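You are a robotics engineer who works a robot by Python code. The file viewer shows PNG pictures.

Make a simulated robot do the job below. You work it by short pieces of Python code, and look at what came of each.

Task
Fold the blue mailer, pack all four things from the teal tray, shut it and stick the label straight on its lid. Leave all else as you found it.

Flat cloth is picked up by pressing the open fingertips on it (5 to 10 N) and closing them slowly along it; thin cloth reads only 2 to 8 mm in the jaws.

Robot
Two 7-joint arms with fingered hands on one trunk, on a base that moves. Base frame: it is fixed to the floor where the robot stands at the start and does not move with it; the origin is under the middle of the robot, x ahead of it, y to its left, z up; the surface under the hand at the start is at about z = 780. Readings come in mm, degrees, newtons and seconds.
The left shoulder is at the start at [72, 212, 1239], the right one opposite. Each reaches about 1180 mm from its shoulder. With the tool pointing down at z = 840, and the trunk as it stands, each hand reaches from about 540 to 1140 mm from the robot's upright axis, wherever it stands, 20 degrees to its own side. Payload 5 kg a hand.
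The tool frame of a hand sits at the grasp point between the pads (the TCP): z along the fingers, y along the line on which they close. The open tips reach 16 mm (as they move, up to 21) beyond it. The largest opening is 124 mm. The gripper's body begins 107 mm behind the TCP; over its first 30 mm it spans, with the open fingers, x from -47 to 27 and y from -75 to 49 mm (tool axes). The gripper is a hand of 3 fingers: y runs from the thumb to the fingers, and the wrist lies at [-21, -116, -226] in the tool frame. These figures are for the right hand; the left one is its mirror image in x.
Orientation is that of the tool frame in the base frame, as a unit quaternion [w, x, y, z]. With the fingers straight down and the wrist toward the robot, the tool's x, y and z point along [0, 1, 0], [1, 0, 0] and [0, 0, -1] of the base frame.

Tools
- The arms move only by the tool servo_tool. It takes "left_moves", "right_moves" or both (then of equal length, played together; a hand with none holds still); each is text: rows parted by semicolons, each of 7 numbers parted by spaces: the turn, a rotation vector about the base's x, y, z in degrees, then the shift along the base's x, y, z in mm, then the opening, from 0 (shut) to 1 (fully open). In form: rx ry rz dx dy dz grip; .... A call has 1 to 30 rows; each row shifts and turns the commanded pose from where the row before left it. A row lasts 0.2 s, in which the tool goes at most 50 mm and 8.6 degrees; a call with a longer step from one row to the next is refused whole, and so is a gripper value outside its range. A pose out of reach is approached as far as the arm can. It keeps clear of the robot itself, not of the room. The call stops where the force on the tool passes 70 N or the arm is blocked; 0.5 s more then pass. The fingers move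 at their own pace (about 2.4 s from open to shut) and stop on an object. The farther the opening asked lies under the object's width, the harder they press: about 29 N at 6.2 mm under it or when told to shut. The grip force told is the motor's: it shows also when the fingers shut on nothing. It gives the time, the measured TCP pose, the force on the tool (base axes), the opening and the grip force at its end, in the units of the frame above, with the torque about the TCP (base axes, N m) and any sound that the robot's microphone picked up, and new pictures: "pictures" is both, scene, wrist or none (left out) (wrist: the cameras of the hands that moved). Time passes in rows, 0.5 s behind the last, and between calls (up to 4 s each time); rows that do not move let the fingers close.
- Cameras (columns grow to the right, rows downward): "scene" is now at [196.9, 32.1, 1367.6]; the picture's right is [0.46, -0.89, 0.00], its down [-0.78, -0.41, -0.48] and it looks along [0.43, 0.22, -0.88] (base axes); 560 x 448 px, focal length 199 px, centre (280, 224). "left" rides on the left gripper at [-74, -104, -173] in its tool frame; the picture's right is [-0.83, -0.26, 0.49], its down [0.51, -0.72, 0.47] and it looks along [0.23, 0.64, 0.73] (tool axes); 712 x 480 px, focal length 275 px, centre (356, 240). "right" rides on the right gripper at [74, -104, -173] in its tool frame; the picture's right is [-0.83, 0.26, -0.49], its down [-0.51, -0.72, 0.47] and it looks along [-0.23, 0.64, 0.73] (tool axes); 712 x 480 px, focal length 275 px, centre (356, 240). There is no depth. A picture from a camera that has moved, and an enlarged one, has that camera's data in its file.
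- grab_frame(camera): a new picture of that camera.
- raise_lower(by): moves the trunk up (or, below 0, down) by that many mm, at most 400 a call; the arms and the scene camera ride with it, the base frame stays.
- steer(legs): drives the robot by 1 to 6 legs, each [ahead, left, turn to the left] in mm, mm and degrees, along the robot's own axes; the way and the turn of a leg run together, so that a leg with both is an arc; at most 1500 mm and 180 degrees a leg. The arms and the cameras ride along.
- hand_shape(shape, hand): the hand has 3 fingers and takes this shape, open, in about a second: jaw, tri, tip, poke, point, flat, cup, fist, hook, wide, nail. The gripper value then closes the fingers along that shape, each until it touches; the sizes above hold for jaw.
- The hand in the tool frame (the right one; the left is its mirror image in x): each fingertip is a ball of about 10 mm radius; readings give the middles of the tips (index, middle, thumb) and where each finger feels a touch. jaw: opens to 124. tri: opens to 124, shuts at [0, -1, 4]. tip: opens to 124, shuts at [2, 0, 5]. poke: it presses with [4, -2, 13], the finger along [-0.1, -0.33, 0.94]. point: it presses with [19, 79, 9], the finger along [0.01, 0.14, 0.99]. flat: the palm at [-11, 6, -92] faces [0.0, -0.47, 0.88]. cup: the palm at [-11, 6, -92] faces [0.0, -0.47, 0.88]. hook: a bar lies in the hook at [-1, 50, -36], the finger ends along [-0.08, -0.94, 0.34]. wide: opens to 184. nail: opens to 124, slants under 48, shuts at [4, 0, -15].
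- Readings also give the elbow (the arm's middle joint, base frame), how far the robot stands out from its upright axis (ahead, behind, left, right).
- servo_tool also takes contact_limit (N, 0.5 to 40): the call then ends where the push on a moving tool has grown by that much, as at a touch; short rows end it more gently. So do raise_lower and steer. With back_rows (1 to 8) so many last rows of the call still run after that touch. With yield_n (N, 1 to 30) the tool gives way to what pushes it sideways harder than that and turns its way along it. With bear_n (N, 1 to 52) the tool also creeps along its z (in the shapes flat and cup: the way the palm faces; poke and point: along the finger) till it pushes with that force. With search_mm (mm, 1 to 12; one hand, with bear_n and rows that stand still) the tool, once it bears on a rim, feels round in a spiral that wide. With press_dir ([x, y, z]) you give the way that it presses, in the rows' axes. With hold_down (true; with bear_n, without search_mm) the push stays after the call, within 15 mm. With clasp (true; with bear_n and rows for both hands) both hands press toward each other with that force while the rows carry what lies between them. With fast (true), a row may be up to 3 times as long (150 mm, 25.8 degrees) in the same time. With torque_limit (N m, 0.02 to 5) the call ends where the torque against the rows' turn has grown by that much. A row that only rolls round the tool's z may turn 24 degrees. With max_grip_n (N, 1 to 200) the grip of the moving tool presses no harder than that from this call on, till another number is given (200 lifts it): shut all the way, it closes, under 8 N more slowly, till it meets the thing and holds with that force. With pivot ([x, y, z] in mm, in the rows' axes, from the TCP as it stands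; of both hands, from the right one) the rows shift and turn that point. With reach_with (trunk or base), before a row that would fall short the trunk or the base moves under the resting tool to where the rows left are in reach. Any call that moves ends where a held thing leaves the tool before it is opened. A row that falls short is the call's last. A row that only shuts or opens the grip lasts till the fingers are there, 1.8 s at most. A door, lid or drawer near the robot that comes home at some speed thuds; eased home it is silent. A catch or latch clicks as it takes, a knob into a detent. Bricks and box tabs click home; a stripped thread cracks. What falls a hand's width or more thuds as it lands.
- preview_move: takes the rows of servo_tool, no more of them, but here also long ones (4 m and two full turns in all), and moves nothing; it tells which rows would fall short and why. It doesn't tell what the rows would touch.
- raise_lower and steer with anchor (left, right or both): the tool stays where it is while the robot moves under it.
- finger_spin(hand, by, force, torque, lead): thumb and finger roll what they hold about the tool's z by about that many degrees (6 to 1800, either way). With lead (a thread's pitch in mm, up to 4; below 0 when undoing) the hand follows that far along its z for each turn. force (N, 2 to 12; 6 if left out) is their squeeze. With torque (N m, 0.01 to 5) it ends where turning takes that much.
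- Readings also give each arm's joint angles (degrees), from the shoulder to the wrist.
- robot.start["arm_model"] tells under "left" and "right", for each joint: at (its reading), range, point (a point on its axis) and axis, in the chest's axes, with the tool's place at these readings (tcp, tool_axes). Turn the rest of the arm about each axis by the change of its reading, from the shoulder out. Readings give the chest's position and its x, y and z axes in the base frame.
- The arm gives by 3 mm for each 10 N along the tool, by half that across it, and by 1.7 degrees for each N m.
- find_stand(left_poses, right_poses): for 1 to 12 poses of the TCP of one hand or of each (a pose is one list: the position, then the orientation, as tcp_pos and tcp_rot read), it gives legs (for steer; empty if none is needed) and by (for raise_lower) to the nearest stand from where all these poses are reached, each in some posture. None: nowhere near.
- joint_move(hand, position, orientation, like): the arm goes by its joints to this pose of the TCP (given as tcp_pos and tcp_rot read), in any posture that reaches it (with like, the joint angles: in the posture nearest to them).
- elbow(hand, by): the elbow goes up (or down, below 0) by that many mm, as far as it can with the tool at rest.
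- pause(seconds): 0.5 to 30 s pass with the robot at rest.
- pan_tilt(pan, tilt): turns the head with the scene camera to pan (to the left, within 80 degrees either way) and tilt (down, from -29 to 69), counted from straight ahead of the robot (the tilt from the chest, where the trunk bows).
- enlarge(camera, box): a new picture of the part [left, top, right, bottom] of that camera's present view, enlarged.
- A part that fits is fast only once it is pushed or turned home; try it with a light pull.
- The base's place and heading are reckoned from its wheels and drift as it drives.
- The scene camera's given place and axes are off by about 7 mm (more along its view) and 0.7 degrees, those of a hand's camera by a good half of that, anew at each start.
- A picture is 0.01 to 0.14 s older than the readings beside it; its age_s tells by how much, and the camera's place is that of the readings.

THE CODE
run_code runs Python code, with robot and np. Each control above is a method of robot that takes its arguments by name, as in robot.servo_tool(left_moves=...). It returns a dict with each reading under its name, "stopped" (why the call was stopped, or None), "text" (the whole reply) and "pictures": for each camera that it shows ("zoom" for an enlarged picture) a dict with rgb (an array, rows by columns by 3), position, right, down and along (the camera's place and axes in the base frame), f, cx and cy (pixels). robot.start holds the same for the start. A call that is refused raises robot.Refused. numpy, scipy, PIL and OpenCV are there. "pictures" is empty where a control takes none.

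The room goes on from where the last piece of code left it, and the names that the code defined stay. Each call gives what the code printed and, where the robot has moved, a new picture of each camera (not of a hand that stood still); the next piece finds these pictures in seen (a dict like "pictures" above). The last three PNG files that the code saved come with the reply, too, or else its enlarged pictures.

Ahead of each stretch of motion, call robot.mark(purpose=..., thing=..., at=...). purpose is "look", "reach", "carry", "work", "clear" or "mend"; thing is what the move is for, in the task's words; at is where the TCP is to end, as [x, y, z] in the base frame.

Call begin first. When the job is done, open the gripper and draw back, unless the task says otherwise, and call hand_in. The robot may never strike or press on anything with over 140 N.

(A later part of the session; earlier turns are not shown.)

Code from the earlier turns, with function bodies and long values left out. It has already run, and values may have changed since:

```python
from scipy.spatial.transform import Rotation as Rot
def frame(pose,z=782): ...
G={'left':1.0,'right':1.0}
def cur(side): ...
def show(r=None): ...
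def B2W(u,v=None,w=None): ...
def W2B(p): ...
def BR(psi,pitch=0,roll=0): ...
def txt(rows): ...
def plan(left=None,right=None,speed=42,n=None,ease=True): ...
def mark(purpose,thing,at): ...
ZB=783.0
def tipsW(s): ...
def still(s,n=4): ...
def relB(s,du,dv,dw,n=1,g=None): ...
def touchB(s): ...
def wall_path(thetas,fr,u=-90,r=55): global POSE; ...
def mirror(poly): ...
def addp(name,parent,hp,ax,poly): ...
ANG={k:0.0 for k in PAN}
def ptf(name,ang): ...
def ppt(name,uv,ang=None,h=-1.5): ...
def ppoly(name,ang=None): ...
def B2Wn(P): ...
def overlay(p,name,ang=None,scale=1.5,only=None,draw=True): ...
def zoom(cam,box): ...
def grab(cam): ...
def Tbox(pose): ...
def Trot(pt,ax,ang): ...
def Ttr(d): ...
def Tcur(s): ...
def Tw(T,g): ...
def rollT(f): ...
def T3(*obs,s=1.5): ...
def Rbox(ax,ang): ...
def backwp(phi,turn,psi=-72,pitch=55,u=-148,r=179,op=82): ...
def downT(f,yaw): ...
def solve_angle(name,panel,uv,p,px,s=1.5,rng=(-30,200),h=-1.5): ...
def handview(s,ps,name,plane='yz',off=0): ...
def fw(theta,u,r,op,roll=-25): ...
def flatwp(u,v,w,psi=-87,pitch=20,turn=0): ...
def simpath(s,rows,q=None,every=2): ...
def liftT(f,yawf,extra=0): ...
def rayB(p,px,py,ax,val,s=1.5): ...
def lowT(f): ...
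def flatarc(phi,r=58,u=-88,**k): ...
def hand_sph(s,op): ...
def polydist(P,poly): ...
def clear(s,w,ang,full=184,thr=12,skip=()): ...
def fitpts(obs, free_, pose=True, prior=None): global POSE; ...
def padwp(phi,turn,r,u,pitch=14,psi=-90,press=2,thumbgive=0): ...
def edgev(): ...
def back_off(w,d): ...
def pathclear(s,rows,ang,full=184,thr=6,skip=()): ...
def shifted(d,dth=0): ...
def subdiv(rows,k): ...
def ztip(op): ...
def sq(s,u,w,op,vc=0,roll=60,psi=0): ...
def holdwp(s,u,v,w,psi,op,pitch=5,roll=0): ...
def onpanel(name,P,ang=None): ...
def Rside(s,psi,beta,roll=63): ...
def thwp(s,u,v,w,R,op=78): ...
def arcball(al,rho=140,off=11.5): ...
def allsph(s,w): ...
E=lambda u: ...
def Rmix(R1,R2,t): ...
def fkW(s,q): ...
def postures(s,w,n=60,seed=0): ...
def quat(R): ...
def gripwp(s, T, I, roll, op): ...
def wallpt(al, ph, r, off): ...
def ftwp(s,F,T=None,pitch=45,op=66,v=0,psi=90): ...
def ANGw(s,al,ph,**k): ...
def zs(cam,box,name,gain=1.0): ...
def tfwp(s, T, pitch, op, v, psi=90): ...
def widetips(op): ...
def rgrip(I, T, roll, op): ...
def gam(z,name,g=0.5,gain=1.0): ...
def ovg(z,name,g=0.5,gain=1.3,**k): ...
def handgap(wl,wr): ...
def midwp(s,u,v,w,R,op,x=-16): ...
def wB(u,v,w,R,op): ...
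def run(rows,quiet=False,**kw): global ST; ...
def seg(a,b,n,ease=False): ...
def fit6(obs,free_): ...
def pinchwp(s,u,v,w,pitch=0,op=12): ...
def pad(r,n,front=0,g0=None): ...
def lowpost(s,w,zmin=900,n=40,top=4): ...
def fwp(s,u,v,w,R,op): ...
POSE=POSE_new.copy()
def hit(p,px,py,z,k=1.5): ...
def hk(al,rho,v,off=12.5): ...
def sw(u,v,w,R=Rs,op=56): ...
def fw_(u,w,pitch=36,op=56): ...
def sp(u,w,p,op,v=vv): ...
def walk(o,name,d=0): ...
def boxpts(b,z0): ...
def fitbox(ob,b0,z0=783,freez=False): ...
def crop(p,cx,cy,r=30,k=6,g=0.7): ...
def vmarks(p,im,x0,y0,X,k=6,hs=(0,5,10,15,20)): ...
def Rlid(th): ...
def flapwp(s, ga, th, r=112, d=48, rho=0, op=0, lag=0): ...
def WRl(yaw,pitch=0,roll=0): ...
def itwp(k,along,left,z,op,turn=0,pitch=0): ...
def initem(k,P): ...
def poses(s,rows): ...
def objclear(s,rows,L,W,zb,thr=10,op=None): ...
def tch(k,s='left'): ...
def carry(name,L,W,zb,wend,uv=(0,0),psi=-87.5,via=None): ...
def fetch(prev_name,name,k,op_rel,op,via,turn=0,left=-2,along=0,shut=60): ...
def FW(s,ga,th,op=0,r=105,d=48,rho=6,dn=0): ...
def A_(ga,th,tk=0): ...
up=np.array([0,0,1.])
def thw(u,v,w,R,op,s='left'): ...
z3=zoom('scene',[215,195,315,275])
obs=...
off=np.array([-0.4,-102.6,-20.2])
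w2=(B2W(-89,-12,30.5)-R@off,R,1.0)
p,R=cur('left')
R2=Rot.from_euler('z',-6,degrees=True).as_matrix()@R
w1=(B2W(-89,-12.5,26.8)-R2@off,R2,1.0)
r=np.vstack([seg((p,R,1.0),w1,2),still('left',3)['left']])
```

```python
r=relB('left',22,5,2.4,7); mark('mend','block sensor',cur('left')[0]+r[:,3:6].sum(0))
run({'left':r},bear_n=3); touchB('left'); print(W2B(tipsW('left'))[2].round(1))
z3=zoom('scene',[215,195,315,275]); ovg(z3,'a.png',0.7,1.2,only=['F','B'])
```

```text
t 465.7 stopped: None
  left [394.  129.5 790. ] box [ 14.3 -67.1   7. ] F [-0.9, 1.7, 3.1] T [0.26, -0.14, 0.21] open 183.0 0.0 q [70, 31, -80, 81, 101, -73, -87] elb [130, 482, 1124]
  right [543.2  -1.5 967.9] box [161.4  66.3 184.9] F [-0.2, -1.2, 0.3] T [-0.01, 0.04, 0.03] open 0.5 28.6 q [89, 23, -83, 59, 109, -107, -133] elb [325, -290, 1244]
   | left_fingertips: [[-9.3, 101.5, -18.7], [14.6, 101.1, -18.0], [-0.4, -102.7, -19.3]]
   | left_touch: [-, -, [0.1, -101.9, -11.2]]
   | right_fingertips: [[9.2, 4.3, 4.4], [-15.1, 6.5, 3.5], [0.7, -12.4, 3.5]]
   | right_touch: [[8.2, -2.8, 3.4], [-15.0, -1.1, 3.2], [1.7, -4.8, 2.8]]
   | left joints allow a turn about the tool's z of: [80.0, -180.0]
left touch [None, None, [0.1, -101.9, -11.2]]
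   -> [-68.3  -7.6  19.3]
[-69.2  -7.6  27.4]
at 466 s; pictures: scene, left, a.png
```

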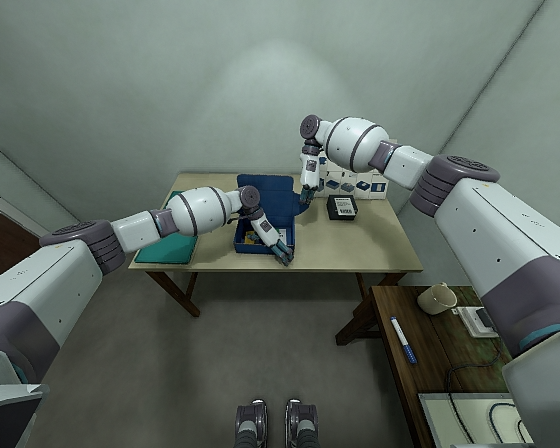

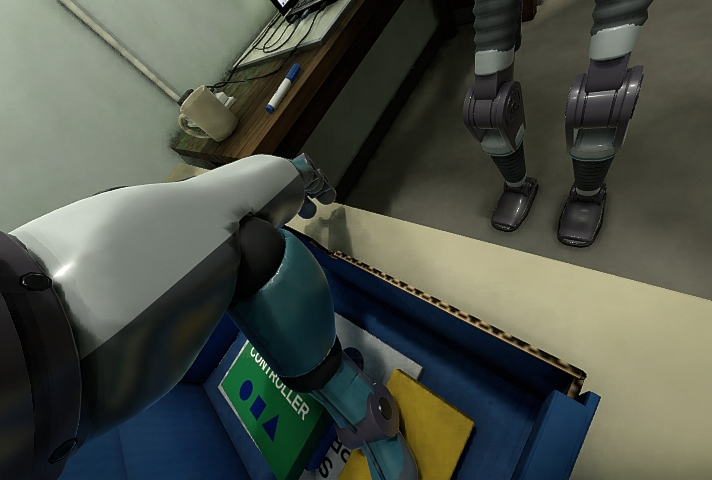

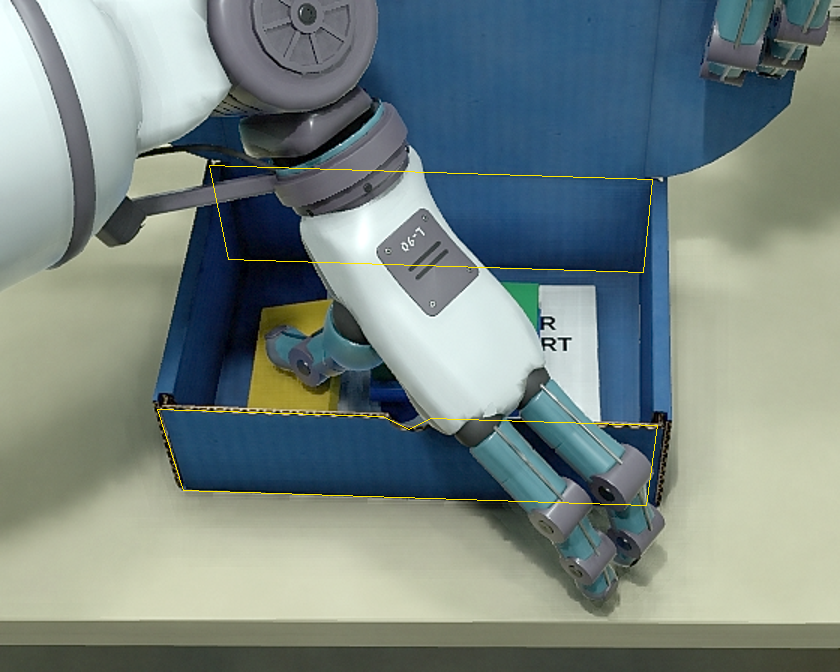

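```python
obs=[(z3,165,409,'F',(-117.3,-153.8)),(z3,185,489,'F',(-117.3,-76.3)),(z3,661,424,'F',(117.3,-153.8)),(z3,645,176,'lid',(109.5,154)),(z3,215,168,'B',(-117.3,154))]
fitpts(obs,['F'])
for nm,q,z in (('sensor far left',(262,308),795),('sensor left near',(249,406),795),('report far right',(595,286),789.5),('report right near',(600,420),789.5)): print(nm,W2B(hit(z3,*q,z)).round(1))
touchB('right')
C,eu,ev=frame(POSE,ZB)
gL=FW('left',14,0,40,dn=-10); preL=(gL[0]-30*eu+42*up,gL[1],gL[2])
p,R=cur('left')
wl=[(p+[0,0,40],R,1.0),(p+[0,0,90]-12*ev,R,1.0),wB(-85,-50,170,BR(-138),100),wB(-185,0,228,BR(-152),40),preL,gL]
rl=plan(left=wl,speed=34)['left']; print(len(rl)); 
k=np.argmax(np.cumsum(rl[:,5])>80); rl[k:,6]=40/184; print(k)
for op in (184,40):
    r=rl.copy(); r[k:k+9,6]=op/184; print('op',op); pathclear('left',r,ANG,thr=10)
simpath('left',rl,every=4)
```

```text
pose [460.  149.    6.5] {'F': 87.1} res [0.9 1.9 0.8 1.4 1.6]
sensor far left [-93.3  31.2  12. ]
sensor left near [-91.2 -33.2  12. ]
report far right [87.2 58.2  6.5]
report right near [ 90.4 -31.2   6.5]
right touch [[8.2, -2.8, 3.4], [-15.0, -1.1, 3.2], [1.7, -4.8, 2.8]]
   -> [167.   67.4 180.6]
   -> [144.   68.5 183.3]
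   -> [160.9  70.1 181.9]
20
2
op 184
op 40
  row 2 [(1, 'Mtip', 'F')]
0 [71, 32, -80, 83, 101, -73, -85] 0.0 elb [130, 489, 1132] wr [468, 218, 1037]
4 [76, 36, -78, 90, 105, -79, -83] 0.0 elb [127, 521, 1174] wr [466, 240, 1126]
8 [80, 39, -78, 88, 109, -88, -92] 0.0 elb [125, 539, 1204] wr [488, 288, 1168]
12 [87, 40, -80, 81, 113, -98, -107] 0.0 elb [131, 548, 1246] wr [526, 349, 1213]
16 [94, 34, -87, 63, 113, -108, -133] 0.0 elb [177, 507, 1283] wr [601, 386, 1237]
19 [91, 28, -86, 56, 110, -107, -140] 0.0 elb [199, 469, 1260] wr [623, 358, 1195]
at 466 s; pictures: none, as the robot has not moved
```

```python
rl[:3,6]=1.0
mark('reach','left flap of the lid',gL[0])
run({'left':rl})
print(W2B(tipsW('left')).round(1)); touchB('right')
z1=zoom('scene',[195,160,345,280]); ovg(z1,'a.png',0.7,1.2,draw=True,only=['lid','fL','fR','tuck','F'])
z3=zoom('scene',[225,205,310,273]); ovg(z3,'b.png',0.7,1.2,draw=False)
```

```text
t 470.6 stopped: None
  left [514.8 312.2 967.4] box [-155.9   73.   184.4] F [-0.1, -0.6, 0.8] T [0.0, 0.02, 0.0] open 40.5 0.0 q [91, 28, -86, 55, 110, -108, -140] elb [200, 469, 1259]
  right [543.3  -1.3 967.8] box [158.8  65.7 184.8] F [-0.2, -0.4, -0.2] T [0.01, 0.01, 0.0] open 1.2 29.0 q [89, 23, -83, 59, 109, -107, -133] elb [322, -292, 1243]
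   | left_fingertips: [[-9.8, 30.0, 5.0], [15.2, 30.0, 5.5], [0.1, -31.0, 4.1]]
   | right_fingertips: [[10.5, 3.4, 3.2], [-15.1, 6.5, 3.5], [0.7, -12.4, 3.5]]
   | right_touch: [[10.0, -2.3, 3.3], [-15.1, -1.1, 3.8], [2.7, -4.8, 2.4]]
   | left joints allow a turn about the tool's z of: [40.0, -290.0]
[[-157.7   41.6  178.7]
 [-133.5   47.6  180.8]
 [-162.8  103.2  180. ]]
right touch [[10.0, -2.3, 3.3], [-15.1, -1.1, 3.8], [2.7, -4.8, 2.4]]
   -> [168.6  66.7 180.4]
   -> [143.6  68.7 182.6]
   -> [161.8  70.1 182.1]
at 471 s; pictures: scene, left, a.png, b.png
```

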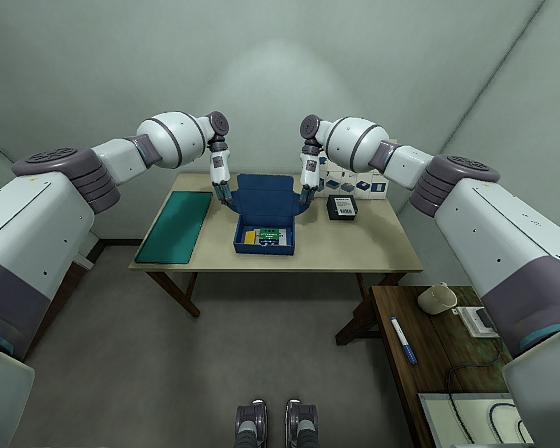

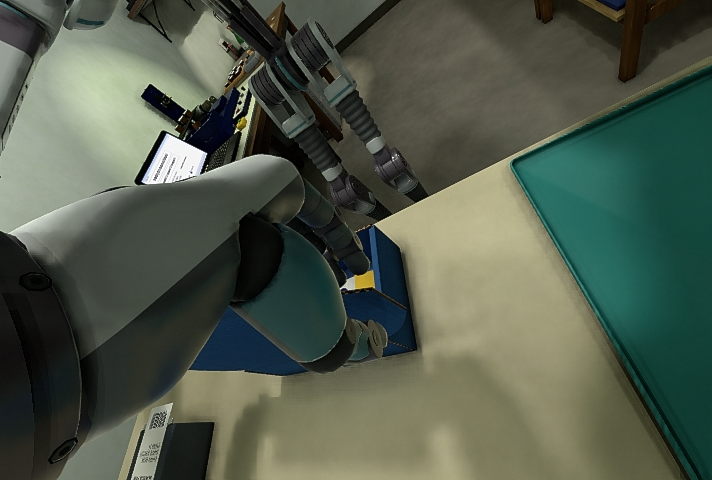

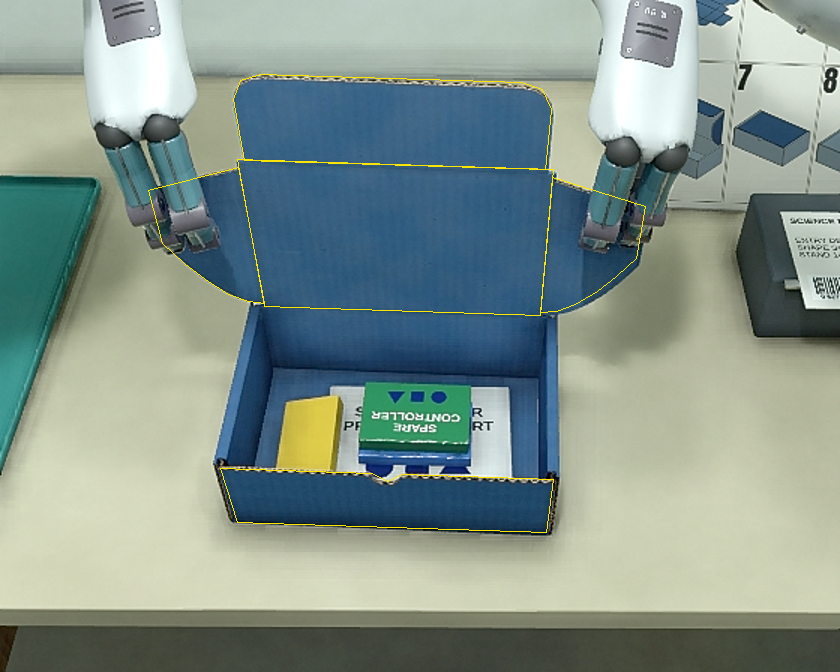

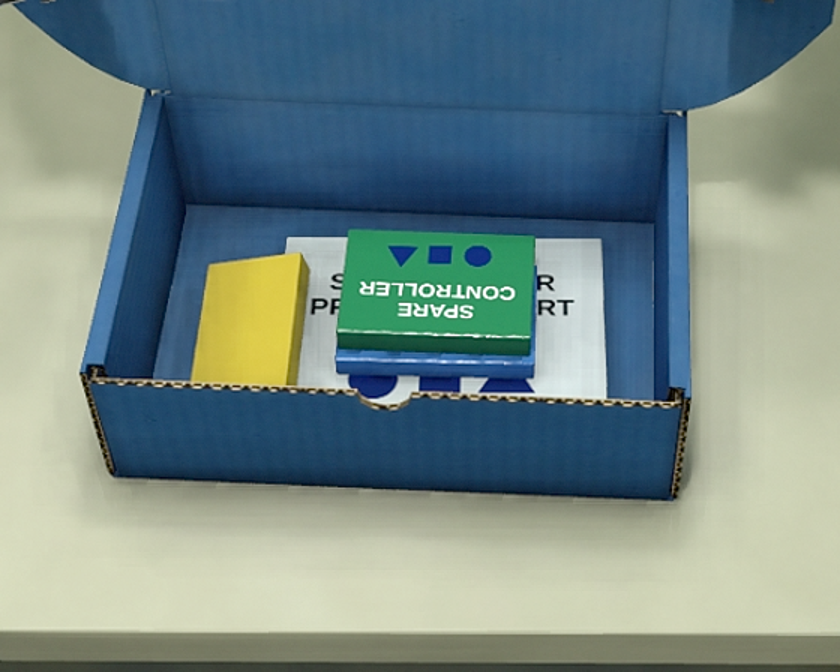

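```python
obs=[(z3,94,380,'F',(-117.3,-153.8)),(z3,117,474,'F',(-117.3,-76.3)),(z3,678,405,'F',(117.3,-153.8)),(z3,671,496,'F',(117.3,-76.3)),(z3,385,407,'F',(0,-143)),(z3,168,96,'lid',(-109.5,154)),(z3,662,112,'lid',(109.5,154)),(z1,239,160,'lid',(-109.5,303)),(z1,553,171,'lid',(109.5,303))]
fitpts(obs,['F','B','lid'])
w=FW('left',14,0,0,dn=1); a=(*cur('left'),G['left'])
mark('work','left flap of the lid',w[0])
r=seg(a,w,4); r[:,6]=0
run({'left':np.vstack([r,np.zeros((2,7))])},max_grip_n=200)
touchB('left'); touchB('right')
```

```text
pose [460.5 149.2   6.1] {'F': 86.4, 'B': 90.9, 'lid': -0.6} res [1.1 2.1 0.5 2.  0.4 1.9 1.7 0.7 0.8]
t 472.3 stopped: None
  left [507.6 314.4 968.5] box [-159.3   64.3  185.5] F [0.1, 0.3, -0.4] T [0.02, 0.03, -0.01] open 7.1 0.7 q [90, 29, -86, 58, 110, -107, -139] elb [192, 476, 1258]
  right [543.2  -1.2 967.8] box [158.3  66.3 184.8] F [-0.2, -1.2, -0.5] T [-0.02, 0.02, 0.0] open 1.2 28.8 q [89, 23, -83, 59, 109, -107, -133] elb [322, -292, 1243]
   | left_mean force: [0.56, 0.23, 0.01]
   | left_fingertips: [[-8.2, 11.5, 4.6], [16.7, 6.9, 5.4], [0.5, -19.8, 3.8]]
   | right_mean force: [-0.31, -0.05, -0.11]
   | right_fingertips: [[10.5, 3.4, 3.2], [-15.1, 6.5, 3.5], [0.7, -12.4, 3.5]]
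   | right_touch: [[9.9, -3.0, 3.3], [-14.7, -0.9, 3.9], [2.0, -5.3, 3.6]]
   | left joints allow a turn about the tool's z of: [40.0, -290.0]
left touch None
right touch [[9.9, -3.0, 3.3], [-14.7, -0.9, 3.9], [2.0, -5.3, 3.6]]
   -> [168.1  68.2 180.4]
   -> [143.5  68.9 182.5]
   -> [160.5  71.4 181. ]
at 472 s; pictures: scene, left
```

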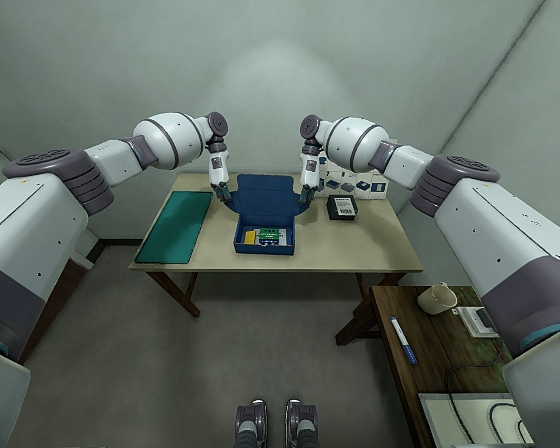

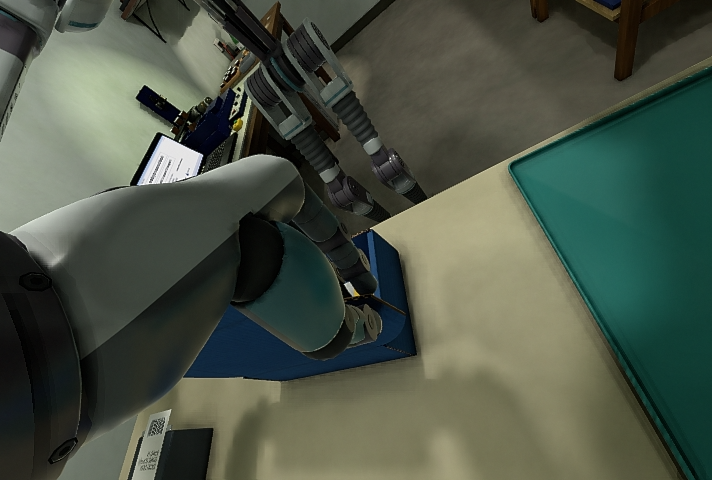

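```python
ST=robot.pause(seconds=0.5); show(); touchB('left'); touchB('right')
z1=zoom('scene',[195,160,345,280]); ovg(z1,'a.png',0.7,1.2,draw=True,only=['lid','fL','fR','tuck','F'])
```

```text
t 472.9 stopped: None
  left [507.5 314.6 968. ] box [-159.5   64.2  185. ] F [-0.9, 0.6, 0.8] T [-0.03, 0.06, -0.1] open 2.5 29.1 q [90, 29, -86, 58, 110, -107, -139] elb [192, 476, 1258]
  right [543.4  -1.4 968. ] box [158.5  66.5 185. ] F [1.0, -1.3, 0.4] T [0.05, 0.03, 0.01] open 1.2 29.0 q [89, 23, -83, 60, 109, -107, -133] elb [322, -292, 1243]
   | left_mean force: [-0.08, 0.11, 0.17]
   | left_fingertips: [[-6.7, 3.3, 2.6], [15.9, 7.6, 5.2], [-0.1, -12.9, 2.1]]
   | left_touch: [[-5.2, -2.8, 3.0], [16.9, 0.4, 4.9], [-0.4, -6.3, 2.7]]
   | right_mean force: [0.17, -0.52, -0.23]
   | right_fingertips: [[10.5, 3.4, 3.2], [-15.1, 6.5, 3.5], [1.8, -13.4, 2.8]]
   | right_touch: [[10.1, -3.4, 3.2], [-15.7, -1.0, 4.3], [1.7, -5.1, 2.8]]
left touch [[-5.2, -2.8, 3.0], [16.9, 0.4, 4.9], [-0.4, -6.3, 2.7]]
   -> [-164.9   65.8  181.5]
   -> [-142.6   67.9  181.9]
   -> [-161.1   70.3  182.3]
right touch [[10.1, -3.4, 3.2], [-15.7, -1.0, 4.3], [1.7, -5.1, 2.8]]
   -> [168.6  68.7 180.7]
   -> [142.7  69.3 182.4]
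   -> [160.5  71.4 182. ]
at 473 s; pictures: scene, left, a.png
```

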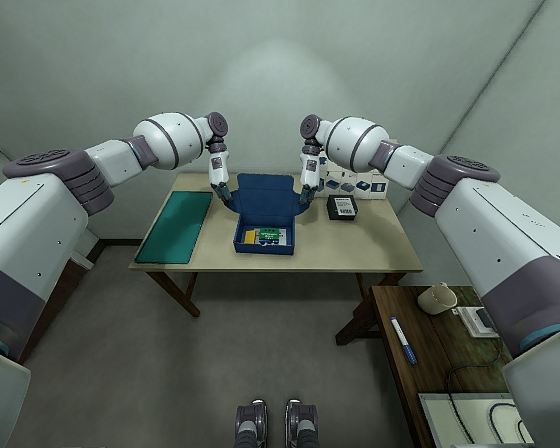

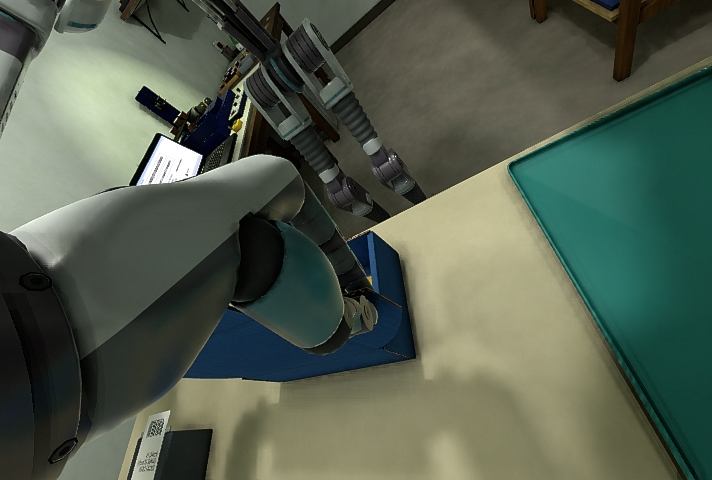

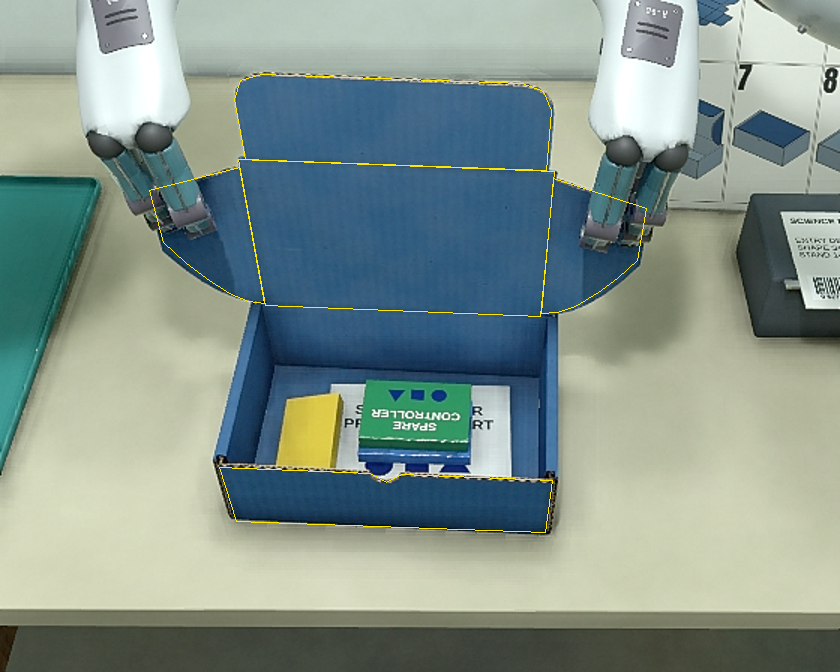

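```python
def arcposes(s,H,axis,dpos,drot,n):
    p,R=cur(s); out=[]
    t=np.r_[0,np.cumsum(np.r_[0.55,np.ones(n-2),0.55])]; t/=t[-1]
    for f in t[1:]:
        out.append((H+Rot.from_rotvec(np.radians(dpos*f)*axis).apply(p-H),Rot.from_rotvec(np.radians(drot*f)*axis).as_matrix()@R,G[s]))
    return out
def rowsfrom(s,ps):
    p,R=cur(s); r=[]
    for q,Q,g in ps:
        r.append(np.r_[np.degrees(Rot.from_matrix(Q@R.T).as_rotvec()),q-p,g]); p,R=q,Q
    return np.array(r)
pr_=arcposes('right',B2W(109.5,75.5,180),-up,92.5,95,14); pl_=arcposes('left',B2W(-109.5,75.5,180),up,91,88,14)
rows={'left':rowsfrom('left',pl_),'right':rowsfrom('right',pr_)}
print(W2B(pr_[-1][0]).round(1),W2B(pl_[-1][0]).round(1),handgap(pl_[-1],pr_[-1]))
pv=robot.preview_move(left_moves=txt(rows['left']),right_moves=txt(rows['right'])); print(pv['text'][:200])
if 'every row is in reach' in pv['text']:
    mark('work','side flaps of the lid',pr_[-1][0])
    run(rows); touchB('left'); touchB('right')
    z1=zoom('scene',[205,160,335,264]); ovg(z1,'a.png',0.7,1.2,ang=A_(99,0),only=['lid','fL','fR','tuck','F'])
```

```text
[ 98.3  26.9 185. ] [-97.3  25.7 185. ] (81.8, 'Imcp', 'Imcp')
every row is in reach
left fingertips at the last pose, as now bent (base frame): [[473.0, 244.0, 965.0], [494.0, 248.0, 966.0], [473.0, 261.0, 965.0]]
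right fingertips at the last pose, as now bent (
t 476.4 stopped: None
  left [474.8 247.  967.9] box [-95.7  24.5 184.9] F [0.1, 3.4, -0.3] T [-0.02, 0.03, 0.02] open 0.6 29.2 q [86, 50, -84, 96, 98, -51, -44] elb [70, 601, 1253]
  right [497.4  54.3 967.9] box [ 98.3  26.6 184.9] F [0.7, -2.2, 0.1] T [0.02, 0.04, -0.01] open 1.2 28.7 q [84, 42, -83, 99, 85, -50, -26] elb [263, -441, 1231]
   | left_fingertips: [[-8.9, 3.8, 2.8], [16.6, 3.6, 3.9], [0.6, -14.4, 3.2]]
   | left_touch: [[-7.6, -3.2, 3.4], [16.9, -2.8, 3.7], [-0.1, -6.6, 3.7]]
   | right_fingertips: [[9.1, 4.0, 2.6], [-15.1, 6.5, 3.5], [1.8, -13.4, 2.8]]
   | right_touch: [[7.8, -3.1, 3.3], [-15.6, -2.6, 4.3], [1.7, -6.2, 3.9]]
   | left joints allow a turn about the tool's z of: [150.0, -190.0]
   | right joints allow a turn about the tool's z of: [170.0, -160.0]
left touch [[-7.6, -3.2, 3.4], [16.9, -2.8, 3.7], [-0.1, -6.6, 3.7]]
   -> [-97.4  16.8 180.7]
   -> [-102.1   40.8  183. ]
   -> [-102.3   23.4  181.2]
right touch [[7.8, -3.1, 3.3], [-15.6, -2.6, 4.3], [1.7, -6.2, 3.9]]
   -> [ 99.8  18.7 180.8]
   -> [104.   41.7 182.2]
   -> [104.1  24.1 180.8]
at 476 s; pictures: scene, right, left, a.png
```

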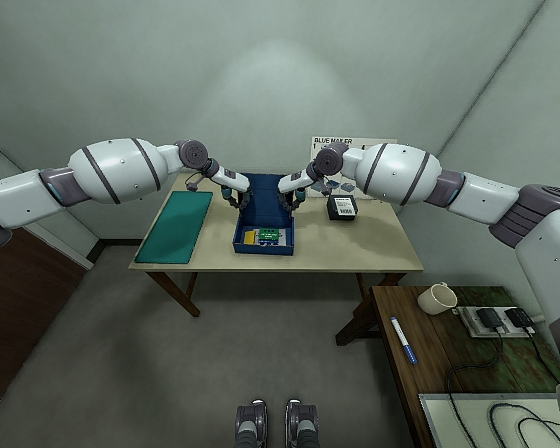

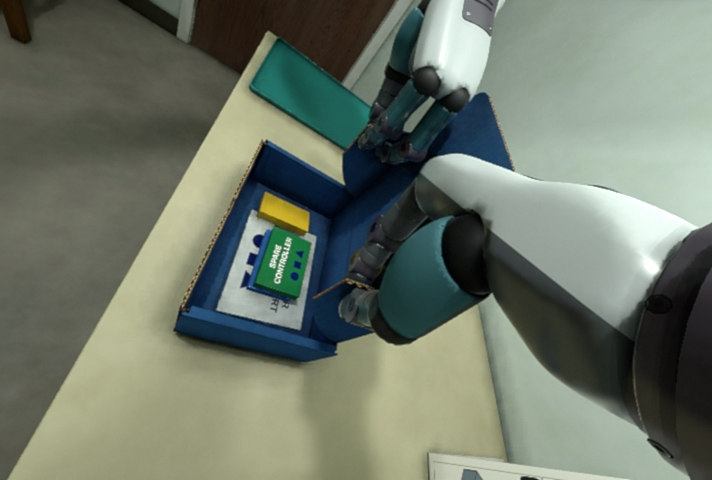

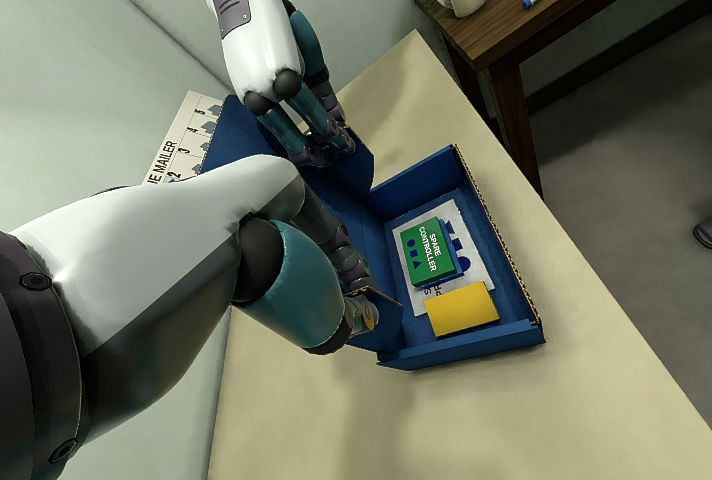

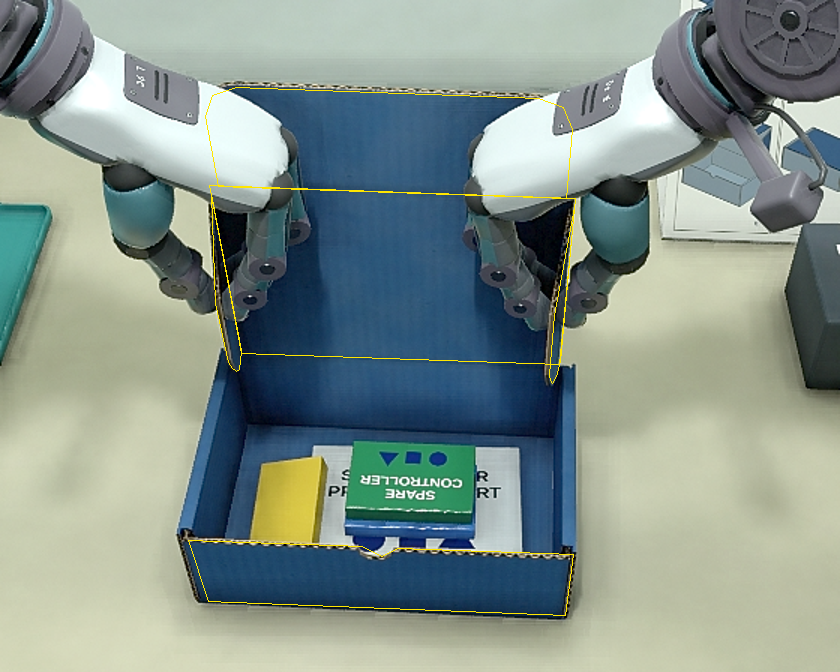

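```python
C,eu,ev=frame(POSE,ZB); H=B2W(0,75.5,76.2)
pr_=arcposes('right',H,eu,53,53,11); pl_=arcposes('left',H,eu,53,53,11)
rows={'left':rowsfrom('left',pl_),'right':rowsfrom('right',pr_)}
print(W2B(pr_[-1][0]).round(1),W2B(pl_[-1][0]).round(1),handgap(pl_[-1],pr_[-1]))
print(clear('right',pr_[-1],A_(99,53),thr=14,skip=('fL','fR')),clear('left',pl_[-1],A_(99,53),thr=14,skip=('fL','fR')))
simpath('right',rows['right'],every=5); simpath('left',rows['left'],every=5)
pv=robot.preview_move(left_moves=txt(rows['left']),right_moves=txt(rows['right'])); print(pv['text'][:60])
if 'every row is in reach' in pv['text']:
    mark('work','lid of the blue mailer',pr_[-1][0])
    run(rows); touchB('left'); touchB('right')
    z1=zoom('scene',[205,170,335,274]); ovg(z1,'a.png',0.7,1.2,ang=A_(99,53),only=['lid','fL','fR','tuck','F'])
```

```text
[ 98.3 -40.7 102.6] [-95.7 -42.  100.9] (79.4, 'Imcp', 'Imcp')
[(12, 'Mpip', 'lid'), (12, 'Mpip', 'tuck'), (12, 'Tip', 'oR'), (12, 'Tip', 'sR'), (12, 'Ttip', 'iR'), (12, 'Ttip', 'sR'), (13, 'Mdip', 'lid')] [(10, 'Tip', 'oL'), (10, 'Tip', 'sL'), (11, 'Ttip', 'iL'), (11, 'Ttip', 'sL'), (12, 'Tip', 'iL'), (13, 'Tip', 'eFL'), (14, 'Mpip', 'lid'), (14, 'Mpip', 'tuck'), (14, 'Ttip', 'oL')]
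0 [84, 43, -84, 102, 81, -48, -23] 0.0 elb [259, -452, 1231] wr [467, -63, 1190]
5 [71, 49, -82, 118, 30, -39, -2] 0.0 elb [202, -497, 1173] wr [331, -77, 1116]
10 [47, 48, -72, 119, -19, -34, 9] 0.0 elb [113, -503, 1068] wr [247, -86, 1002]
0 [85, 51, -85, 99, 95, -48, -43] 0.0 elb [61, 607, 1251] wr [420, 355, 1190]
5 [73, 60, -85, 116, 49, -26, -22] 0.0 elb [-23, 642, 1219] wr [284, 340, 1114]
10 [36, 57, -57, 117, -6, -16, -4] 0.0 elb [-126, 614, 1095] wr [201, 331, 999]
every row is in reach
left fingertips at the last pose, as n
t 479.1 stopped: None
  left [407.6 240.2 886.4] box [-96.1 -43.  103.4] F [-0.6, 1.3, 0.2] T [-0.03, 0.05, -0.01] open 0.4 28.8 q [35, 57, -56, 117, -3, -16, -7] elb [-128, 610, 1094]
  right [430.2  48.9 888.1] box [ 96.5 -40.8 105.1] F [0.2, -1.7, 4.0] T [0.01, 0.02, -0.01] open 0.6 28.8 q [46, 48, -70, 119, -18, -34, 8] elb [107, -501, 1062]
   | left_fingertips: [[-8.9, 3.8, 2.8], [16.6, 3.6, 3.9], [0.6, -14.0, 2.8]]
   | left_touch: [[-7.6, -3.2, 3.3], [16.8, -3.7, 3.9], [-0.4, -5.8, 3.4]]
   | right_fingertips: [[9.3, 3.2, 3.3], [-15.8, 5.2, 3.8], [0.2, -13.2, 3.0]]
   | right_touch: [[8.3, -3.3, 3.3], [-16.4, -1.6, 4.4], [2.2, -5.2, 3.3]]
   | left joints allow a turn about the tool's z of: [220.0, -70.0]
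   | right joints allow a turn about the tool's z of: [90.0, -220.0]
left touch [[-7.6, -3.2, 3.3], [16.8, -3.7, 3.9], [-0.4, -5.8, 3.4]]
   -> [-97.7 -44.4  94.8]
   -> [-103.2  -31.7  114.9]
   -> [-101.8  -41.   100.4]
right touch [[8.3, -3.3, 3.3], [-16.4, -1.6, 4.4], [2.2, -5.2, 3.3]]
   -> [ 98.2 -42.5  95.9]
   -> [101.4 -29.  116.4]
   -> [101.3 -39.7 100.7]
at 479 s; pictures: scene, right, left, a.png
```

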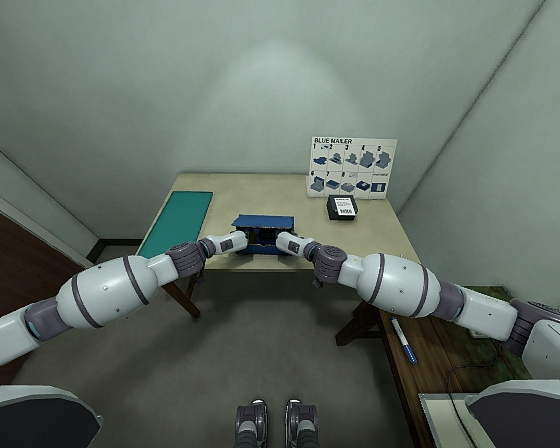

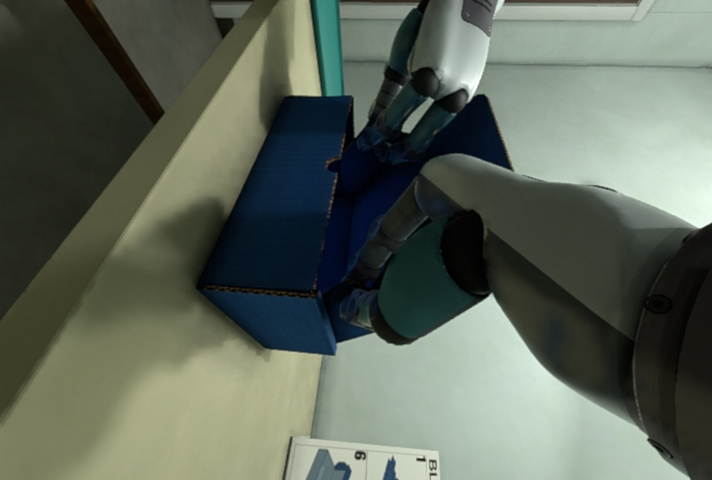

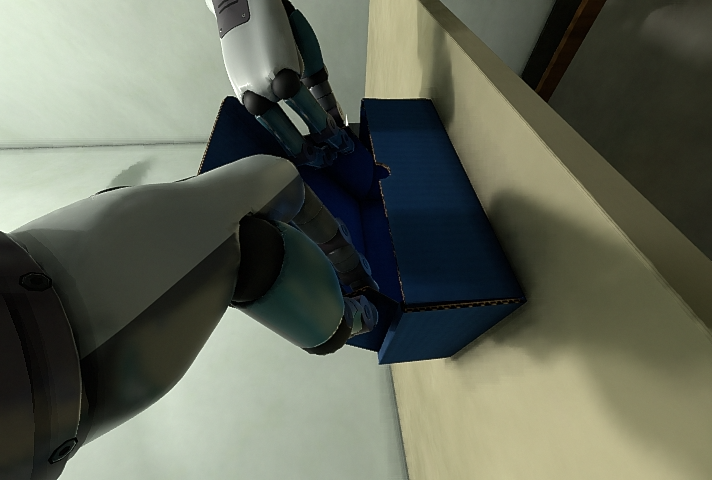

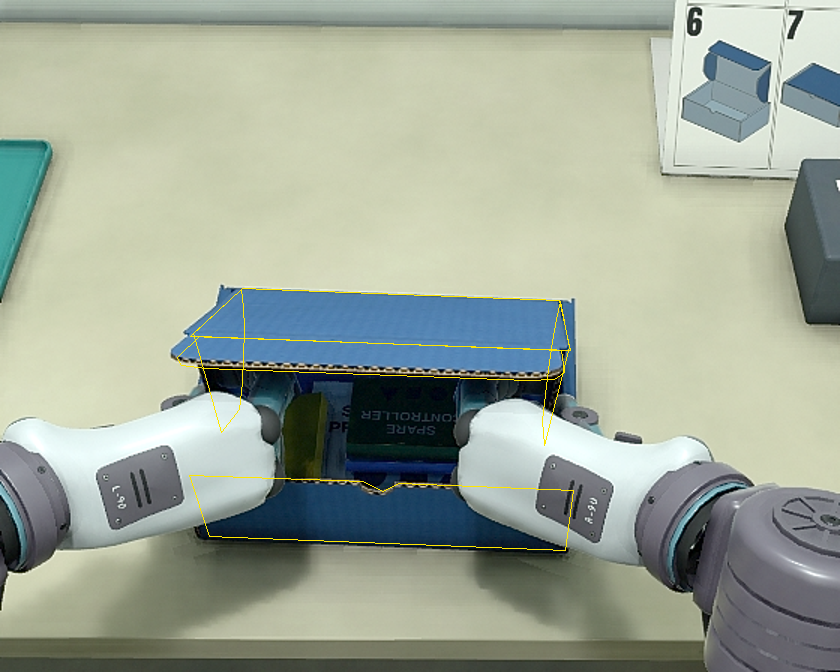

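```python
pR,RR=cur('right'); pL,RL=cur('left')
dl=-np.sin(np.radians(53))*ev+np.cos(np.radians(53))*up
mark('clear','side flaps of the lid',pR+55*dl)
r0=np.array([[0,0,0,0,0,0,30/184]],float)
run({'left':r0,'right':r0},quiet=True); print(ST['left_opening'],ST['right_opening']); touchB('left'); touchB('right')
z1=zoom('scene',[205,170,335,274]); ovg(z1,'b.png',0.7,1.2,ang=A_(91,53),only=['lid','fL','fR','tuck','F'])
```

```text
30.5 29.3
left touch None
right touch None
at 481 s; pictures: scene, right, left, b.png
```

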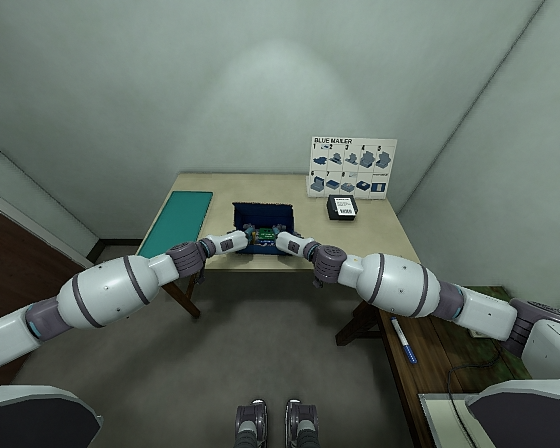

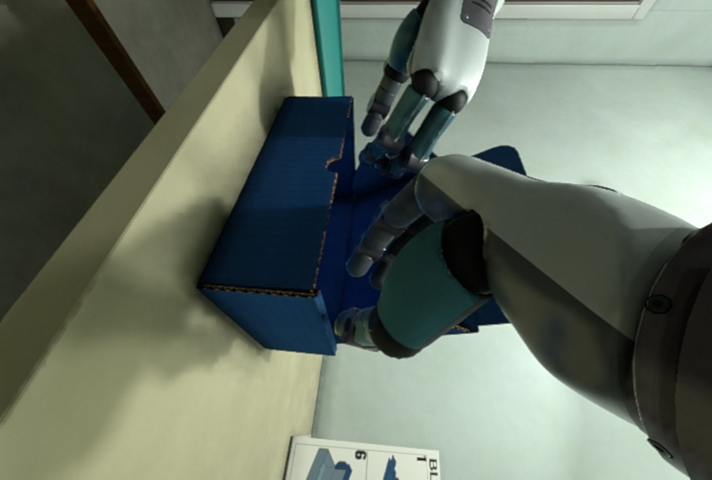

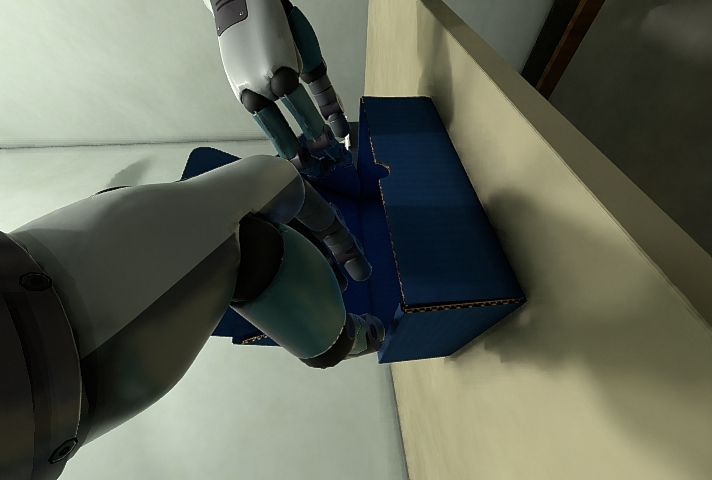

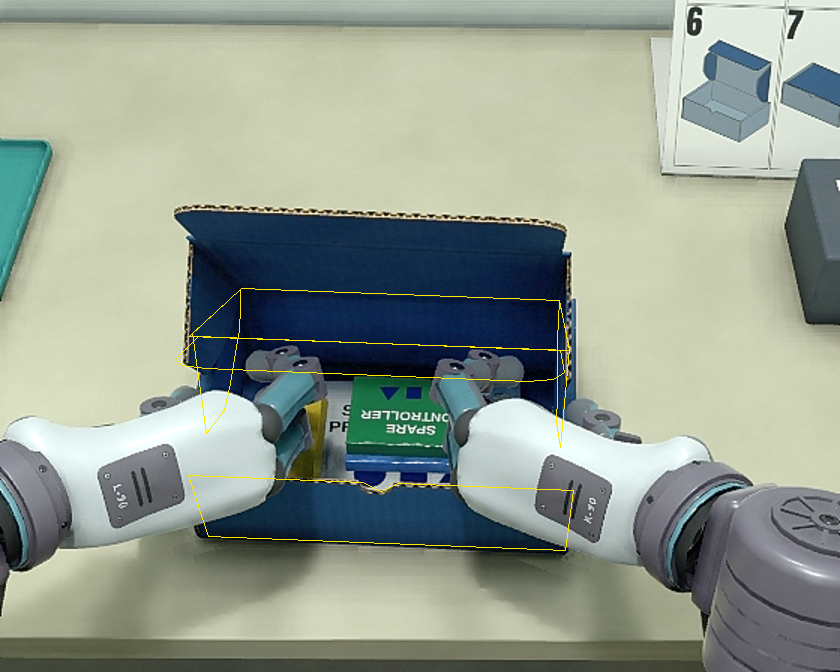

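```python
ANG.update(lid=27,fL=90,fR=90,tuck=0)
za=zoom('scene',[225,195,305,259]); ovg(za,'b.png',0.6,1.3,draw=False)
zr=zoom('right',[300,290,400,370]); ovg(zr,'c.png',0.5,1.4,draw=False)
obs=[(z1,191,240,'lid',(-109.5,303)),(z1,571,256,'lid',(109.5,303)),(z1,186,366,'fL',(-177.6,272)),(z1,574,381,'fR',(177.6,272)),(z1,377,491,'F',(0,-143)),(z1,204,537,'F',(-117.3,-76.3)),(z1,562,552,'F',(117.3,-76.3)),(z1,372,214,'tuck',(0,374.5))]
fitpts(obs,['F','lid','fL','fR'])
ovg(z1,'a.png',0.7,1.2,only=['lid','fL','fR','tuck','F'])
```

```text
pose [459.  150.5   5.7] {'F': 87.8, 'lid': 31.3, 'fL': 86.6, 'fR': 85.1} res [0.9 0.4 1.3 0.5 1.  1.2 0.7 2.1]
at 481 s; pictures: b.png, c.png, a.png
```

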